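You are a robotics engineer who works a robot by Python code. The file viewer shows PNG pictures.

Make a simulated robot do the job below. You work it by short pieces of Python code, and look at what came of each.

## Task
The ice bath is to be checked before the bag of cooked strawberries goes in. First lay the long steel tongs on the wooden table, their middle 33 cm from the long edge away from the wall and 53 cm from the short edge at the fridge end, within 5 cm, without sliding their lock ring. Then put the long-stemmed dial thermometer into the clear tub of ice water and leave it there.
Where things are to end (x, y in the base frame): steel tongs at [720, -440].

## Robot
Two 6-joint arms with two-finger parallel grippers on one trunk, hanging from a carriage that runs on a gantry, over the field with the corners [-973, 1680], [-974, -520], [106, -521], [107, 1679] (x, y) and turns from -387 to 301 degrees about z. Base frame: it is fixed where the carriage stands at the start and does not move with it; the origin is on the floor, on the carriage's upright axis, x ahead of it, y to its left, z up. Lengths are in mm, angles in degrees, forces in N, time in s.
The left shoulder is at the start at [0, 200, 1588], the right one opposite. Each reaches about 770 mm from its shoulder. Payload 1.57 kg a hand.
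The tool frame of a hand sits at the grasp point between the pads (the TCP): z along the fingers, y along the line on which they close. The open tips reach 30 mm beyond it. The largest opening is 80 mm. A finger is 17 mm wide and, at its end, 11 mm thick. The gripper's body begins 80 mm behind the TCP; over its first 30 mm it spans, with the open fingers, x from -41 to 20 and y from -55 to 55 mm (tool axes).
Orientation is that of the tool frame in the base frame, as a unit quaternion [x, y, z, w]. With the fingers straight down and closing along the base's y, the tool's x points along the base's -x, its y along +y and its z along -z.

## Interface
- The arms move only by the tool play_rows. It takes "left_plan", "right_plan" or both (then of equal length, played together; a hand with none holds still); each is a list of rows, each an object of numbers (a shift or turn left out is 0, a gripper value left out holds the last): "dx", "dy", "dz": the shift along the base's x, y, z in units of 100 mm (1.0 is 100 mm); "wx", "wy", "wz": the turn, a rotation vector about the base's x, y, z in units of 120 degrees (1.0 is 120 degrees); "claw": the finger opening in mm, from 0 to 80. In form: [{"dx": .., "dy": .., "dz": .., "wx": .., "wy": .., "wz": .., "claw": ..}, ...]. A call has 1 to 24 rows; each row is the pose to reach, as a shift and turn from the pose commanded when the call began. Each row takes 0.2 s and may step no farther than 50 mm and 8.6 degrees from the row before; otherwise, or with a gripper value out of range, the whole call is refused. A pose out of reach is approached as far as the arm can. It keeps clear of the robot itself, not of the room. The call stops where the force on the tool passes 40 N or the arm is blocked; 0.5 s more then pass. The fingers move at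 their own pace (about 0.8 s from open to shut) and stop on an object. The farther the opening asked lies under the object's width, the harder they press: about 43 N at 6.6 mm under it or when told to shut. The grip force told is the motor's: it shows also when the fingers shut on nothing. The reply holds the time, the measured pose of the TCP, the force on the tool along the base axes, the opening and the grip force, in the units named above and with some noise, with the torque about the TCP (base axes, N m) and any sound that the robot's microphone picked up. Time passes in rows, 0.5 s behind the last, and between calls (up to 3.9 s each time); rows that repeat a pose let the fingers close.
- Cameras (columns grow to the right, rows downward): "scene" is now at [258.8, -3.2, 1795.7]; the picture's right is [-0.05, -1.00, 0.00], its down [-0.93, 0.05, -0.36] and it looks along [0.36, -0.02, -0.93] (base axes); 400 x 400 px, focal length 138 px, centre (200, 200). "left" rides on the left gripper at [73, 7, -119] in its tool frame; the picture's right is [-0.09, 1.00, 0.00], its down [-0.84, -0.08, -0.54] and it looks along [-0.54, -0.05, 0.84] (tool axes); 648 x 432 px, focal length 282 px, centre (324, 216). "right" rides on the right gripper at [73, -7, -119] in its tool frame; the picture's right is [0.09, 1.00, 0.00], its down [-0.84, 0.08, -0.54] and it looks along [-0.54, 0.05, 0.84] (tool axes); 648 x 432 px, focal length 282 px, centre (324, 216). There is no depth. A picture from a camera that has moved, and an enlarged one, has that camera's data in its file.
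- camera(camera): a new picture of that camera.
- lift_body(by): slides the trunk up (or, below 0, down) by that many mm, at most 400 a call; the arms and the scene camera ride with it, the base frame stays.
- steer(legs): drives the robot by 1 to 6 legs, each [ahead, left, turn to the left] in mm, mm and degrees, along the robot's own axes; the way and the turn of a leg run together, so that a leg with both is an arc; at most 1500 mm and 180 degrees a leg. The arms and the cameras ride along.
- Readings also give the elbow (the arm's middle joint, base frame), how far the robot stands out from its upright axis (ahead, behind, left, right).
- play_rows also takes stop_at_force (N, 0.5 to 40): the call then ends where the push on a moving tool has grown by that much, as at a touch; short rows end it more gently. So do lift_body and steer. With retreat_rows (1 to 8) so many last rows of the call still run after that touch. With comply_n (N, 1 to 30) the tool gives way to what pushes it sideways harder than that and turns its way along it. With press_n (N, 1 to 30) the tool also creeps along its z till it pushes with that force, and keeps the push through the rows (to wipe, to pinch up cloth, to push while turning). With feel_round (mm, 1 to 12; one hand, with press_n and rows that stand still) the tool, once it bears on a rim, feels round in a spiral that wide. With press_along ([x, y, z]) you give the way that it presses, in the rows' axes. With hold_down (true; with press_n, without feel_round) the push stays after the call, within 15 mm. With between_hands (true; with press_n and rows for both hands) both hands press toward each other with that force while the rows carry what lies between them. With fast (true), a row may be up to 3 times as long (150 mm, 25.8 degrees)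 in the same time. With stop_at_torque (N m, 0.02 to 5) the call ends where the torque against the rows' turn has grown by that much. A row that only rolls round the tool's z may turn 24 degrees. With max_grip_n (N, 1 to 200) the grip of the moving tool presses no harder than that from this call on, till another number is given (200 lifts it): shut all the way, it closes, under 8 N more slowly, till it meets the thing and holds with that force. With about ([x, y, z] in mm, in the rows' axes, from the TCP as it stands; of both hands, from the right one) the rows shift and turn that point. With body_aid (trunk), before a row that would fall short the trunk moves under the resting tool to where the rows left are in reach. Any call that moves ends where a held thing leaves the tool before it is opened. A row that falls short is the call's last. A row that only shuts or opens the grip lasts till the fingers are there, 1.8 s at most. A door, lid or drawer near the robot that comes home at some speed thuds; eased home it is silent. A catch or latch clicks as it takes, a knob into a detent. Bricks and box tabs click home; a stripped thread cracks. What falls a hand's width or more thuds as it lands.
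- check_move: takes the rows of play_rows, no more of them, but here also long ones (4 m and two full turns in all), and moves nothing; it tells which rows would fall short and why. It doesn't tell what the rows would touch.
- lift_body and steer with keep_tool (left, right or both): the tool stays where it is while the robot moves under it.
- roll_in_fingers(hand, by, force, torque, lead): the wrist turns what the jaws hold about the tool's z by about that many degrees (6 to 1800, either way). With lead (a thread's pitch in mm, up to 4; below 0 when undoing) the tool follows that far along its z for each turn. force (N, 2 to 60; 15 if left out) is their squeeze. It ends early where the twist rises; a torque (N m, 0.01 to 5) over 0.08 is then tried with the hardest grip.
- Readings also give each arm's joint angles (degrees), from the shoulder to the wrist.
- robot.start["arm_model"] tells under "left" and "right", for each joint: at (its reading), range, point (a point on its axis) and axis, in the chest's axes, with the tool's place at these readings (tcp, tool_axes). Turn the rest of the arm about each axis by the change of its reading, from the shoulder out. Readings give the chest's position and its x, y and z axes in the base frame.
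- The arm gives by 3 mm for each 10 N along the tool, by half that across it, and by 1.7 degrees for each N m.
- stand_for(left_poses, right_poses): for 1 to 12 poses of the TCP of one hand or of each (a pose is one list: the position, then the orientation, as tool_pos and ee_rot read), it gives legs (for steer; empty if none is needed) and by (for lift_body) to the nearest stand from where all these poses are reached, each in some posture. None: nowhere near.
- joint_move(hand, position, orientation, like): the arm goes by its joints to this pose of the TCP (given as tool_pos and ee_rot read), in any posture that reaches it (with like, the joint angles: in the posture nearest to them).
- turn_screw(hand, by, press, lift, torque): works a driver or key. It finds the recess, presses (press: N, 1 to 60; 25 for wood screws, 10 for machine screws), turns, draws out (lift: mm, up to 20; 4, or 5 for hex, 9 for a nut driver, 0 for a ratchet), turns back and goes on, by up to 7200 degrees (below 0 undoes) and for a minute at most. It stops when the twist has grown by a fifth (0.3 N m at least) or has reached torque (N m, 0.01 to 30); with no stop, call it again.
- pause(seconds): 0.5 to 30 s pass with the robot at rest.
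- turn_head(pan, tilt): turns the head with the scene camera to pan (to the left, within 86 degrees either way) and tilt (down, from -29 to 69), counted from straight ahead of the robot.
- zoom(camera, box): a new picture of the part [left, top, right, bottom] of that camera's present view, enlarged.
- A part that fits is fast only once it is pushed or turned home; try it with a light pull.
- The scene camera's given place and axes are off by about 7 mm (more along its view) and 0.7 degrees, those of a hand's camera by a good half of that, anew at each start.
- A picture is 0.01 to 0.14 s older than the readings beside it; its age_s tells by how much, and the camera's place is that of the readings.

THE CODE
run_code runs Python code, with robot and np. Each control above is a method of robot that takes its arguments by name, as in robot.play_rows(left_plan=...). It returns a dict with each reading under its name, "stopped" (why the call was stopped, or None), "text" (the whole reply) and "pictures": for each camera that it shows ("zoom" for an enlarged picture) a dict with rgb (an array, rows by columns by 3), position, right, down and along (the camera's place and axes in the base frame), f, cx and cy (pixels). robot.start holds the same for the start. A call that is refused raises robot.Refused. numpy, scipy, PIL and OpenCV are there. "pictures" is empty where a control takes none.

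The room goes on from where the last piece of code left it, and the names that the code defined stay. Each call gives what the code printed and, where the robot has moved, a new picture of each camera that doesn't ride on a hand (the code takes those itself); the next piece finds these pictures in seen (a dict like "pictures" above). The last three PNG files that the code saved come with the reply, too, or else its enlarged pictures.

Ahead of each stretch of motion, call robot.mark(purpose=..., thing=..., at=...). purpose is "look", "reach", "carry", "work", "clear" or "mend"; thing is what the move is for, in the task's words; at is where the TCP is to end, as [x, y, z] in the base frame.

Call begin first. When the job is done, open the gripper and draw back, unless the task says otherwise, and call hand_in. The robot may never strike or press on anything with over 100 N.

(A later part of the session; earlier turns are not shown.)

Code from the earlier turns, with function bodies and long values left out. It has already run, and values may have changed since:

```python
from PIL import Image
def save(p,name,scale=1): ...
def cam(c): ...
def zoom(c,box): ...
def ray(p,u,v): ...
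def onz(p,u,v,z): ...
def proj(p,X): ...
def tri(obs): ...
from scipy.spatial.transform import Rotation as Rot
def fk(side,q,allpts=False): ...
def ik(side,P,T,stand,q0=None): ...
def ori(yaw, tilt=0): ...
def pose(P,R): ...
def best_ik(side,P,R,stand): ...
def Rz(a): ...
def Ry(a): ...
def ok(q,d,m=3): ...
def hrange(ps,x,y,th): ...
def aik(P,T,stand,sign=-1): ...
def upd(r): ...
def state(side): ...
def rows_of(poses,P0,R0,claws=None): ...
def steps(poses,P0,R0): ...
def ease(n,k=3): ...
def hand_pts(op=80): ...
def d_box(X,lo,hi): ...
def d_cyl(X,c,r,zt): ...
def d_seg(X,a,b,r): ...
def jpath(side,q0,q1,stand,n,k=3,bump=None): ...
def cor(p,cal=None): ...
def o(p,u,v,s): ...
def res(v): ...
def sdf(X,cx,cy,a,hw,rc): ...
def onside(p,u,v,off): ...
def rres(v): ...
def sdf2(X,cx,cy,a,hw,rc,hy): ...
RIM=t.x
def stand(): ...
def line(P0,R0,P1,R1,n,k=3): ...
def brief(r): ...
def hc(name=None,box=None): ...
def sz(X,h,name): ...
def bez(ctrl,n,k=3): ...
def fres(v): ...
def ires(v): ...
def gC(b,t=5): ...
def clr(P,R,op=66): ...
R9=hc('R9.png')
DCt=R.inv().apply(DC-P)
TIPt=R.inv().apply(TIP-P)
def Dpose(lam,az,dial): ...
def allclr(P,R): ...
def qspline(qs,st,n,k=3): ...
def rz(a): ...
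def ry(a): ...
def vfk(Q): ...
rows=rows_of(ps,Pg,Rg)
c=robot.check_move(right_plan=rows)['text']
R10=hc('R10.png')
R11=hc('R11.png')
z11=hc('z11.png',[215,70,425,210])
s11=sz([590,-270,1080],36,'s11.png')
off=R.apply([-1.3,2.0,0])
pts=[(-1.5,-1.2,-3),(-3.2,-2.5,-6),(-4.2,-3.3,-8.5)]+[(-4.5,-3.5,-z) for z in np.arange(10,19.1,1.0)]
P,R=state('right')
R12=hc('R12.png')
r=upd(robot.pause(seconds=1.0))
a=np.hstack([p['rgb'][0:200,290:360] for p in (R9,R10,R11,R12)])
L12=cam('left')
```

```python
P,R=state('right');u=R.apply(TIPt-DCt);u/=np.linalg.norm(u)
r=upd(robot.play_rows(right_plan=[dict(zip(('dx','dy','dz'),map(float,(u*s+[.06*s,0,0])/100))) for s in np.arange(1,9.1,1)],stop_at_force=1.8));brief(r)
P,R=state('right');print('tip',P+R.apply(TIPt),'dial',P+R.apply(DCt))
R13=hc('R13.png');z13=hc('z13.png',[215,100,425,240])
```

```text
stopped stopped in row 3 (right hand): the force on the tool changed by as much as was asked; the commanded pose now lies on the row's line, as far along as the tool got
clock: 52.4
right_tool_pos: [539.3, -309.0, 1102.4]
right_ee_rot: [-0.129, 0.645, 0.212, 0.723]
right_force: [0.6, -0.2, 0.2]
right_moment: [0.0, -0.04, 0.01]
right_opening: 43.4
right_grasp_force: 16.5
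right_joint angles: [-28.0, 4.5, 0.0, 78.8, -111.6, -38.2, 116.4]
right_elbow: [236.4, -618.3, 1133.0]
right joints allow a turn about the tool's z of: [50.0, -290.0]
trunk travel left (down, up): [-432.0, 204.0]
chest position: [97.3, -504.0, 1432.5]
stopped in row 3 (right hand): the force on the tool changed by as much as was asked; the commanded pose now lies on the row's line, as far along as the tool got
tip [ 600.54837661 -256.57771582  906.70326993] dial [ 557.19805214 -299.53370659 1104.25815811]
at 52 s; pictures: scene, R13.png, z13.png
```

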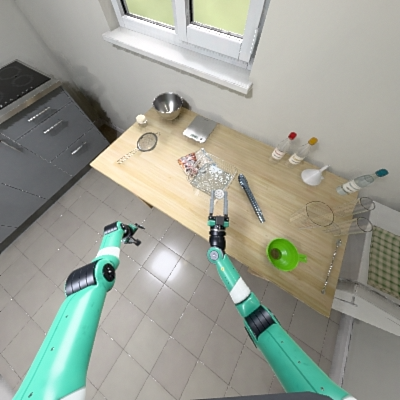

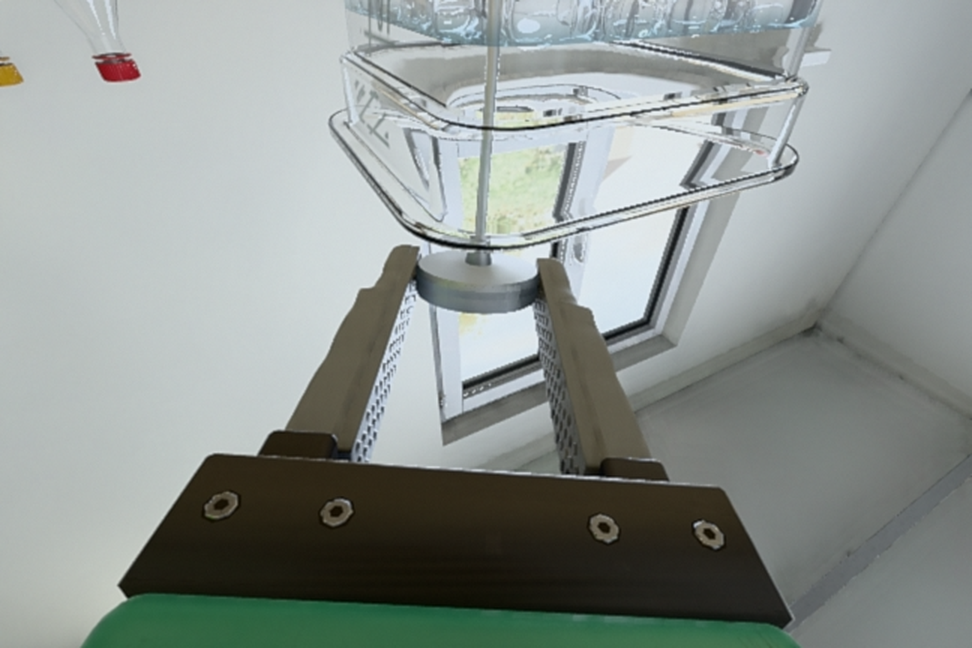

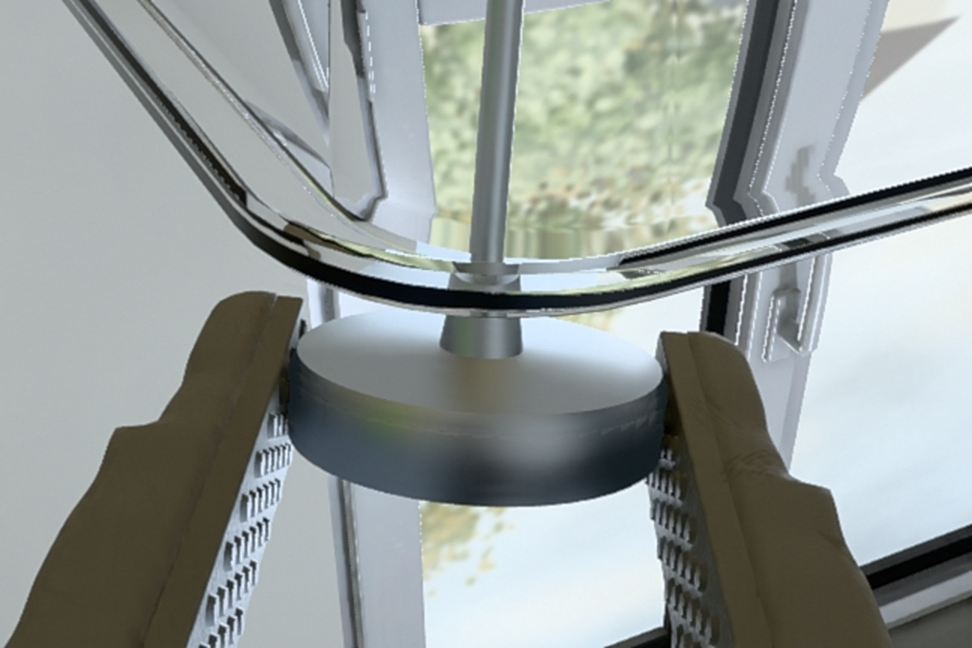

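```python
P,R=state('right');Pout=P+np.array([-80,-42,35])
robot.mark(purpose='clear',thing='dial thermometer',at=Pout.round().tolist())
r=upd(robot.play_rows(right_plan=[{'claw':48},{'claw':56},{'claw':72}]));brief(r)
z14=hc('z14.png',[215,100,425,240]);s14=sz([590,-270,1080],36,'s14.png')
```

```text
stopped None
clock: 53.8
right_tool_pos: [538.6, -309.5, 1102.0]
right_ee_rot: [-0.129, 0.645, 0.213, 0.723]
right_force: [0.0, -0.6, -0.5]
right_mean force: [0.12, -0.14, 0.22]
right_moment: [-0.02, -0.03, 0.01]
right_opening: 72.5
right_grasp_force: 0.1
right_joint angles: [-28.1, 4.4, 0.0, 78.9, -111.6, -38.2, 116.3]
right_elbow: [234.8, -616.8, 1135.0]
right joints allow a turn about the tool's z of: [50.0, -290.0]
trunk travel left (down, up): [-432.0, 204.0]
chest position: [97.3, -504.1, 1432.5]
at 54 s; pictures: scene, z14.png, s14.png
```

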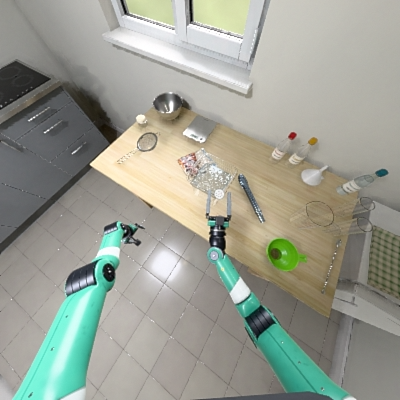

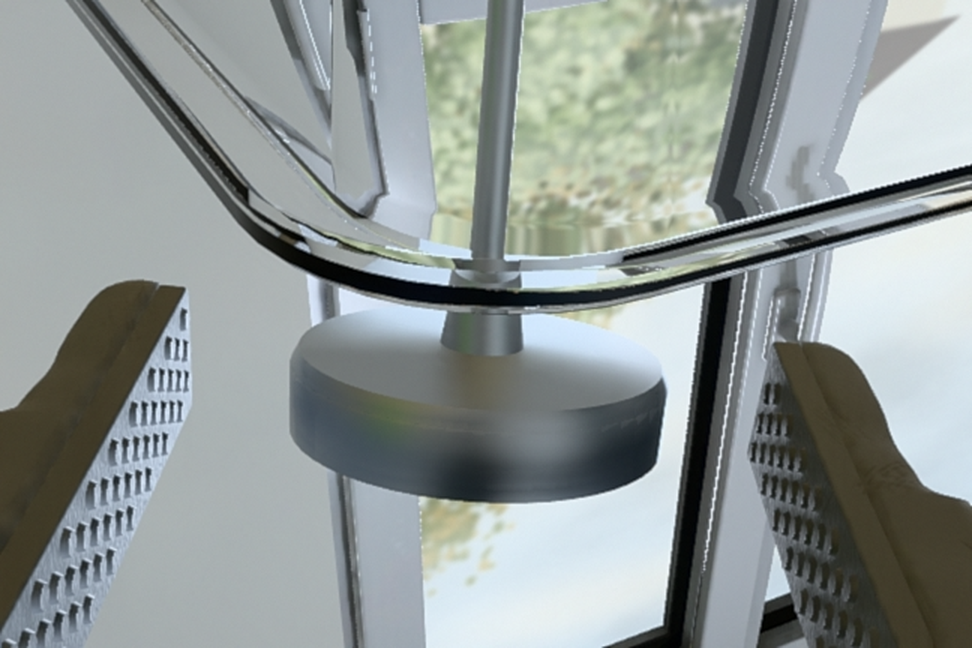

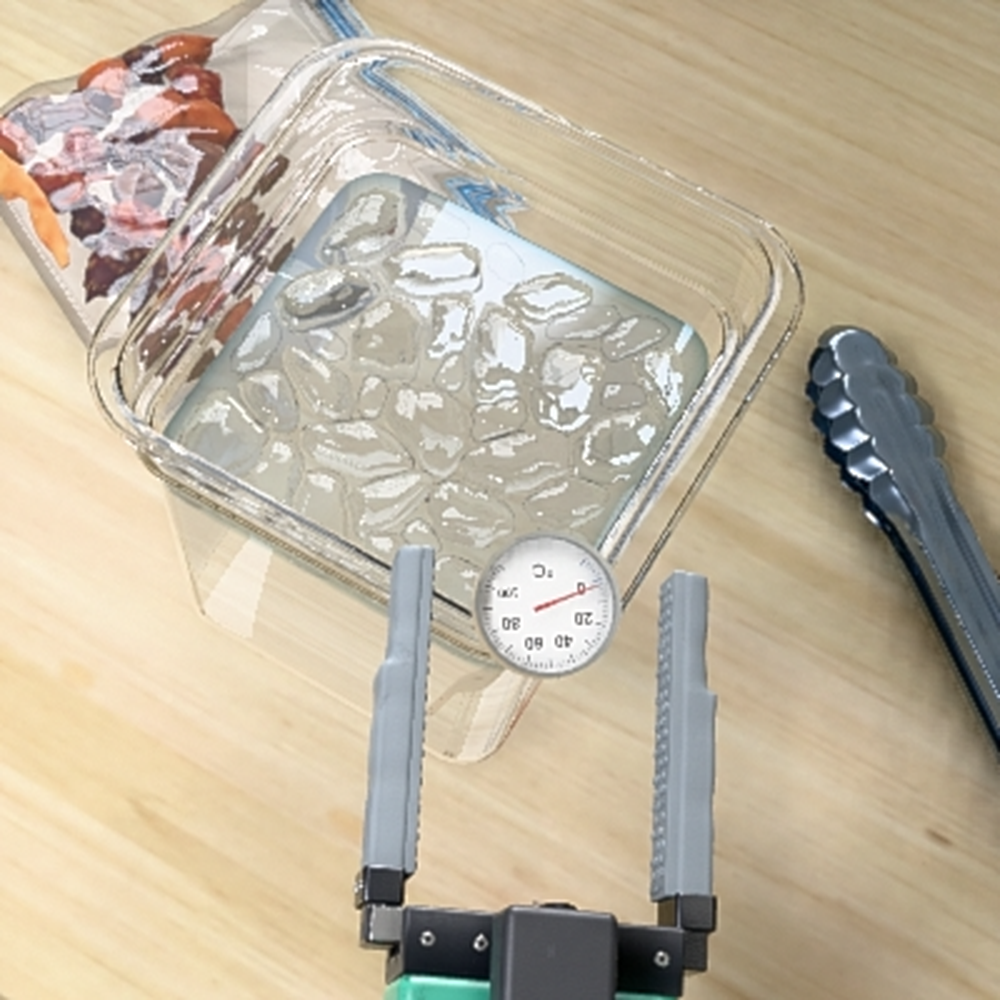

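```python
P,R=state('right');Pout=P+np.array([-115,-60,25])
robot.mark(purpose='clear',thing='dial thermometer',at=Pout.round().tolist())
ps=line(P,R,Pout,R,7);print(aik(Pout,R.as_matrix(),stand()))
rows=rows_of(ps,P,R,claws=[80]*7);c=robot.check_move(right_plan=rows)['text'];print(c);assert 'every row' in c
r=upd(robot.play_rows(right_plan=rows));brief(r)
R15=hc('R15.png');s15=sz([640,-360,1000],50,'s15.png');s16=sz([720,-330,900],140,'s16.png')
```

```text
(array([-50.7, -13.9,   0. , 104. , -99.1, -58.3,  99.8]), 388)
right hand would fall short: row 6, 7 (row 6: joint 5 at its end (1 is at the shoulder); short by 5.0 mm and 0.0 degrees; another posture of the arm reaches the last pose; with body_aid the robot looks for a place from which the rows are in reach)
Traceback (most recent call last):
  File "code39", line 4, in <module>
    rows=rows_of(ps,P,R,claws=[80]*7);c=robot.check_move(right_plan=rows)['text'];print(c);assert 'every row' in c
                                                                                                  ^^^^^^^^^^^^^^^^
AssertionError
at 54 s; pictures: scene
```

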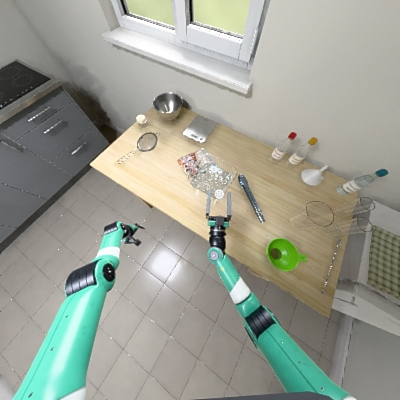

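```python
Pout=P+np.array([-108,-66,25]);Rout=Rot.from_euler('z',10,degrees=True)*R
robot.mark(purpose='clear',thing='dial thermometer',at=Pout.round().tolist())
ps=line(P,R,Pout,Rout,7);print(aik(Pout,Rout.as_matrix(),stand()))
rows=rows_of(ps,P,R,claws=[80]*7);c=robot.check_move(right_plan=rows)['text'];print(c);assert 'every row' in c
r=upd(robot.play_rows(right_plan=rows));brief(r)
R15=hc('R15.png');s15=sz([640,-360,1000],50,'s15.png');s16=sz([720,-330,900],140,'s16.png')
```

```text
(array([ -39.7,  -20.1,    0. ,  108.8, -104.5,  -38. ,  107.4]), 372)
every row is in reach
stopped None
clock: 55.7
right_tool_pos: [430.6, -376.5, 1127.3]
right_ee_rot: [-0.182, 0.633, 0.272, 0.701]
right_force: [-0.9, 0.0, 0.4]
right_moment: [0.02, 0.03, 0.04]
right_opening: 79.9
right_grasp_force: 0.1
right_joint angles: [-40.0, -20.1, 0.0, 108.9, -103.7, -38.4, 106.7]
right_elbow: [191.7, -736.0, 1135.2]
right joints allow a turn about the tool's z of: [60.0, -280.0]
trunk travel left (down, up): [-432.0, 204.0]
chest position: [97.3, -504.0, 1432.5]
at 56 s; pictures: scene, R15.png, s15.png, s16.png
```

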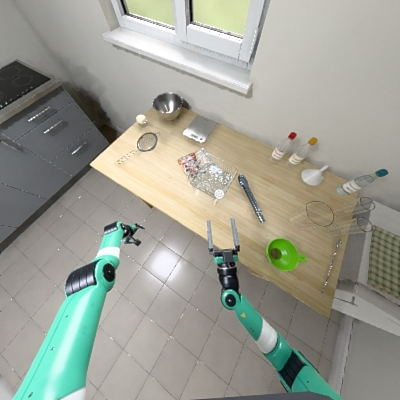

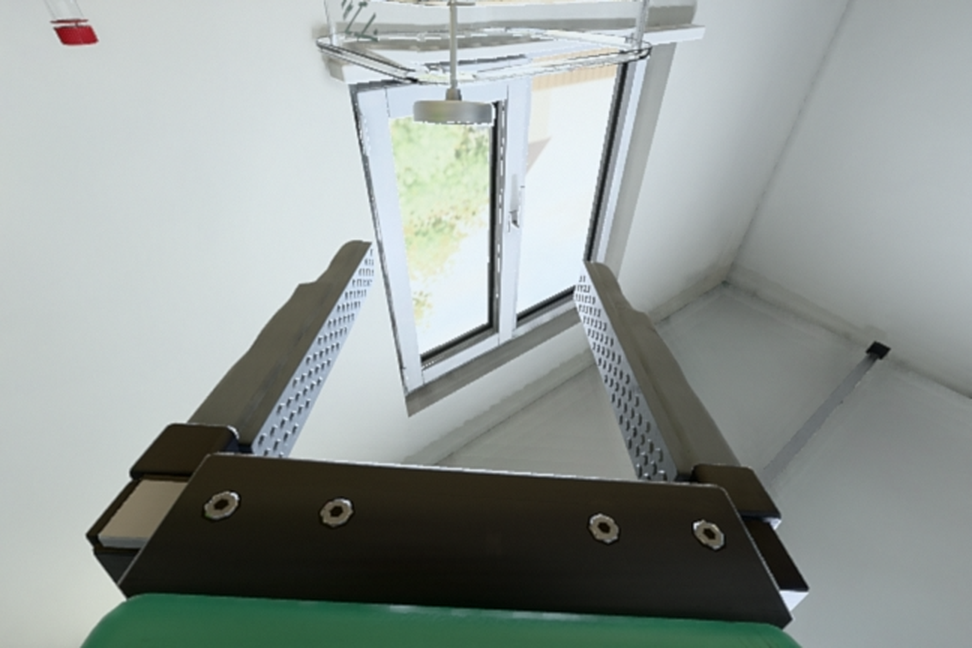

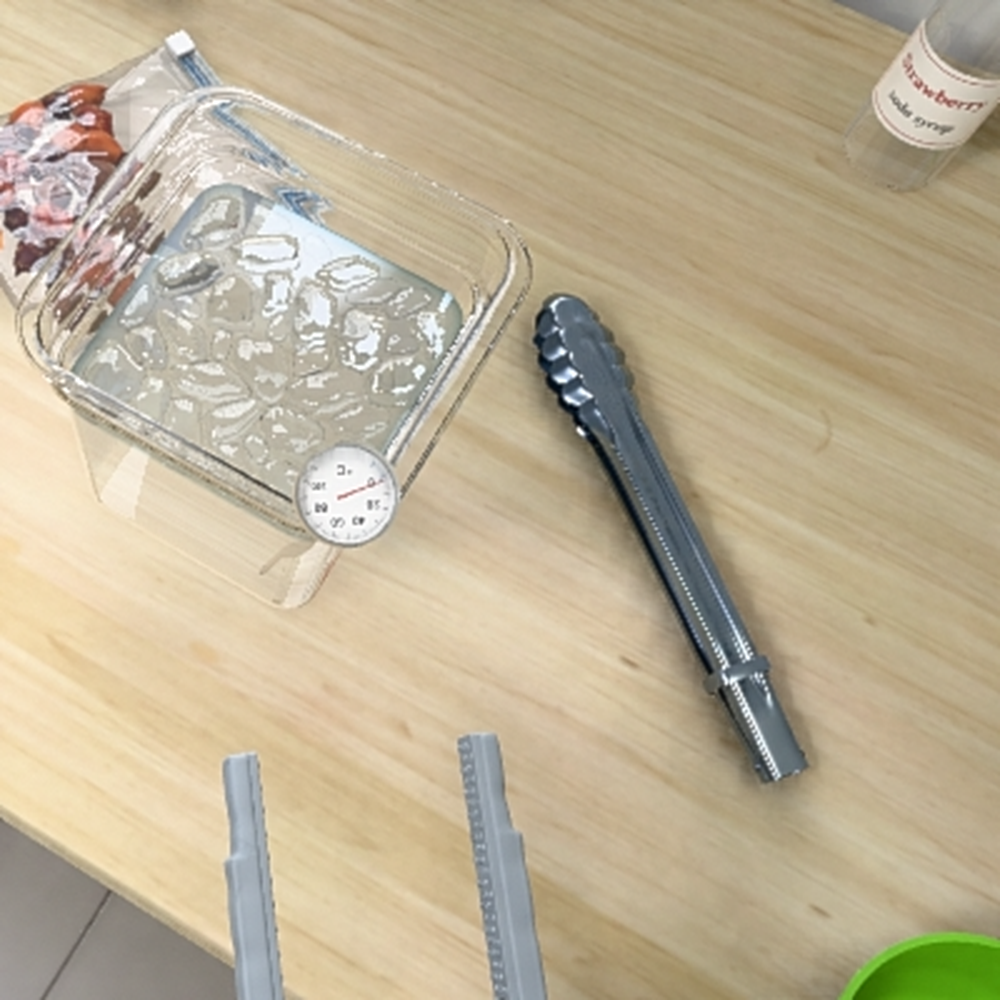

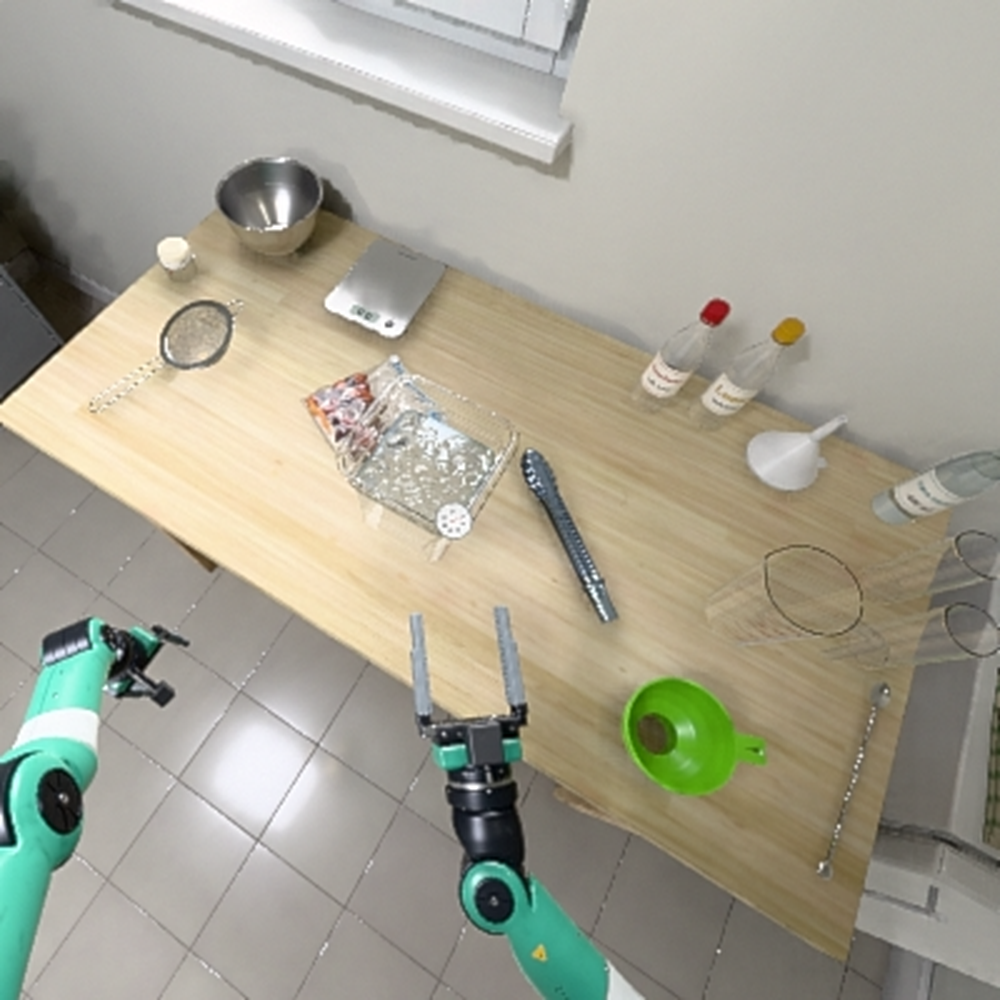

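Request:
hand_in()

```text
Handed in.
```

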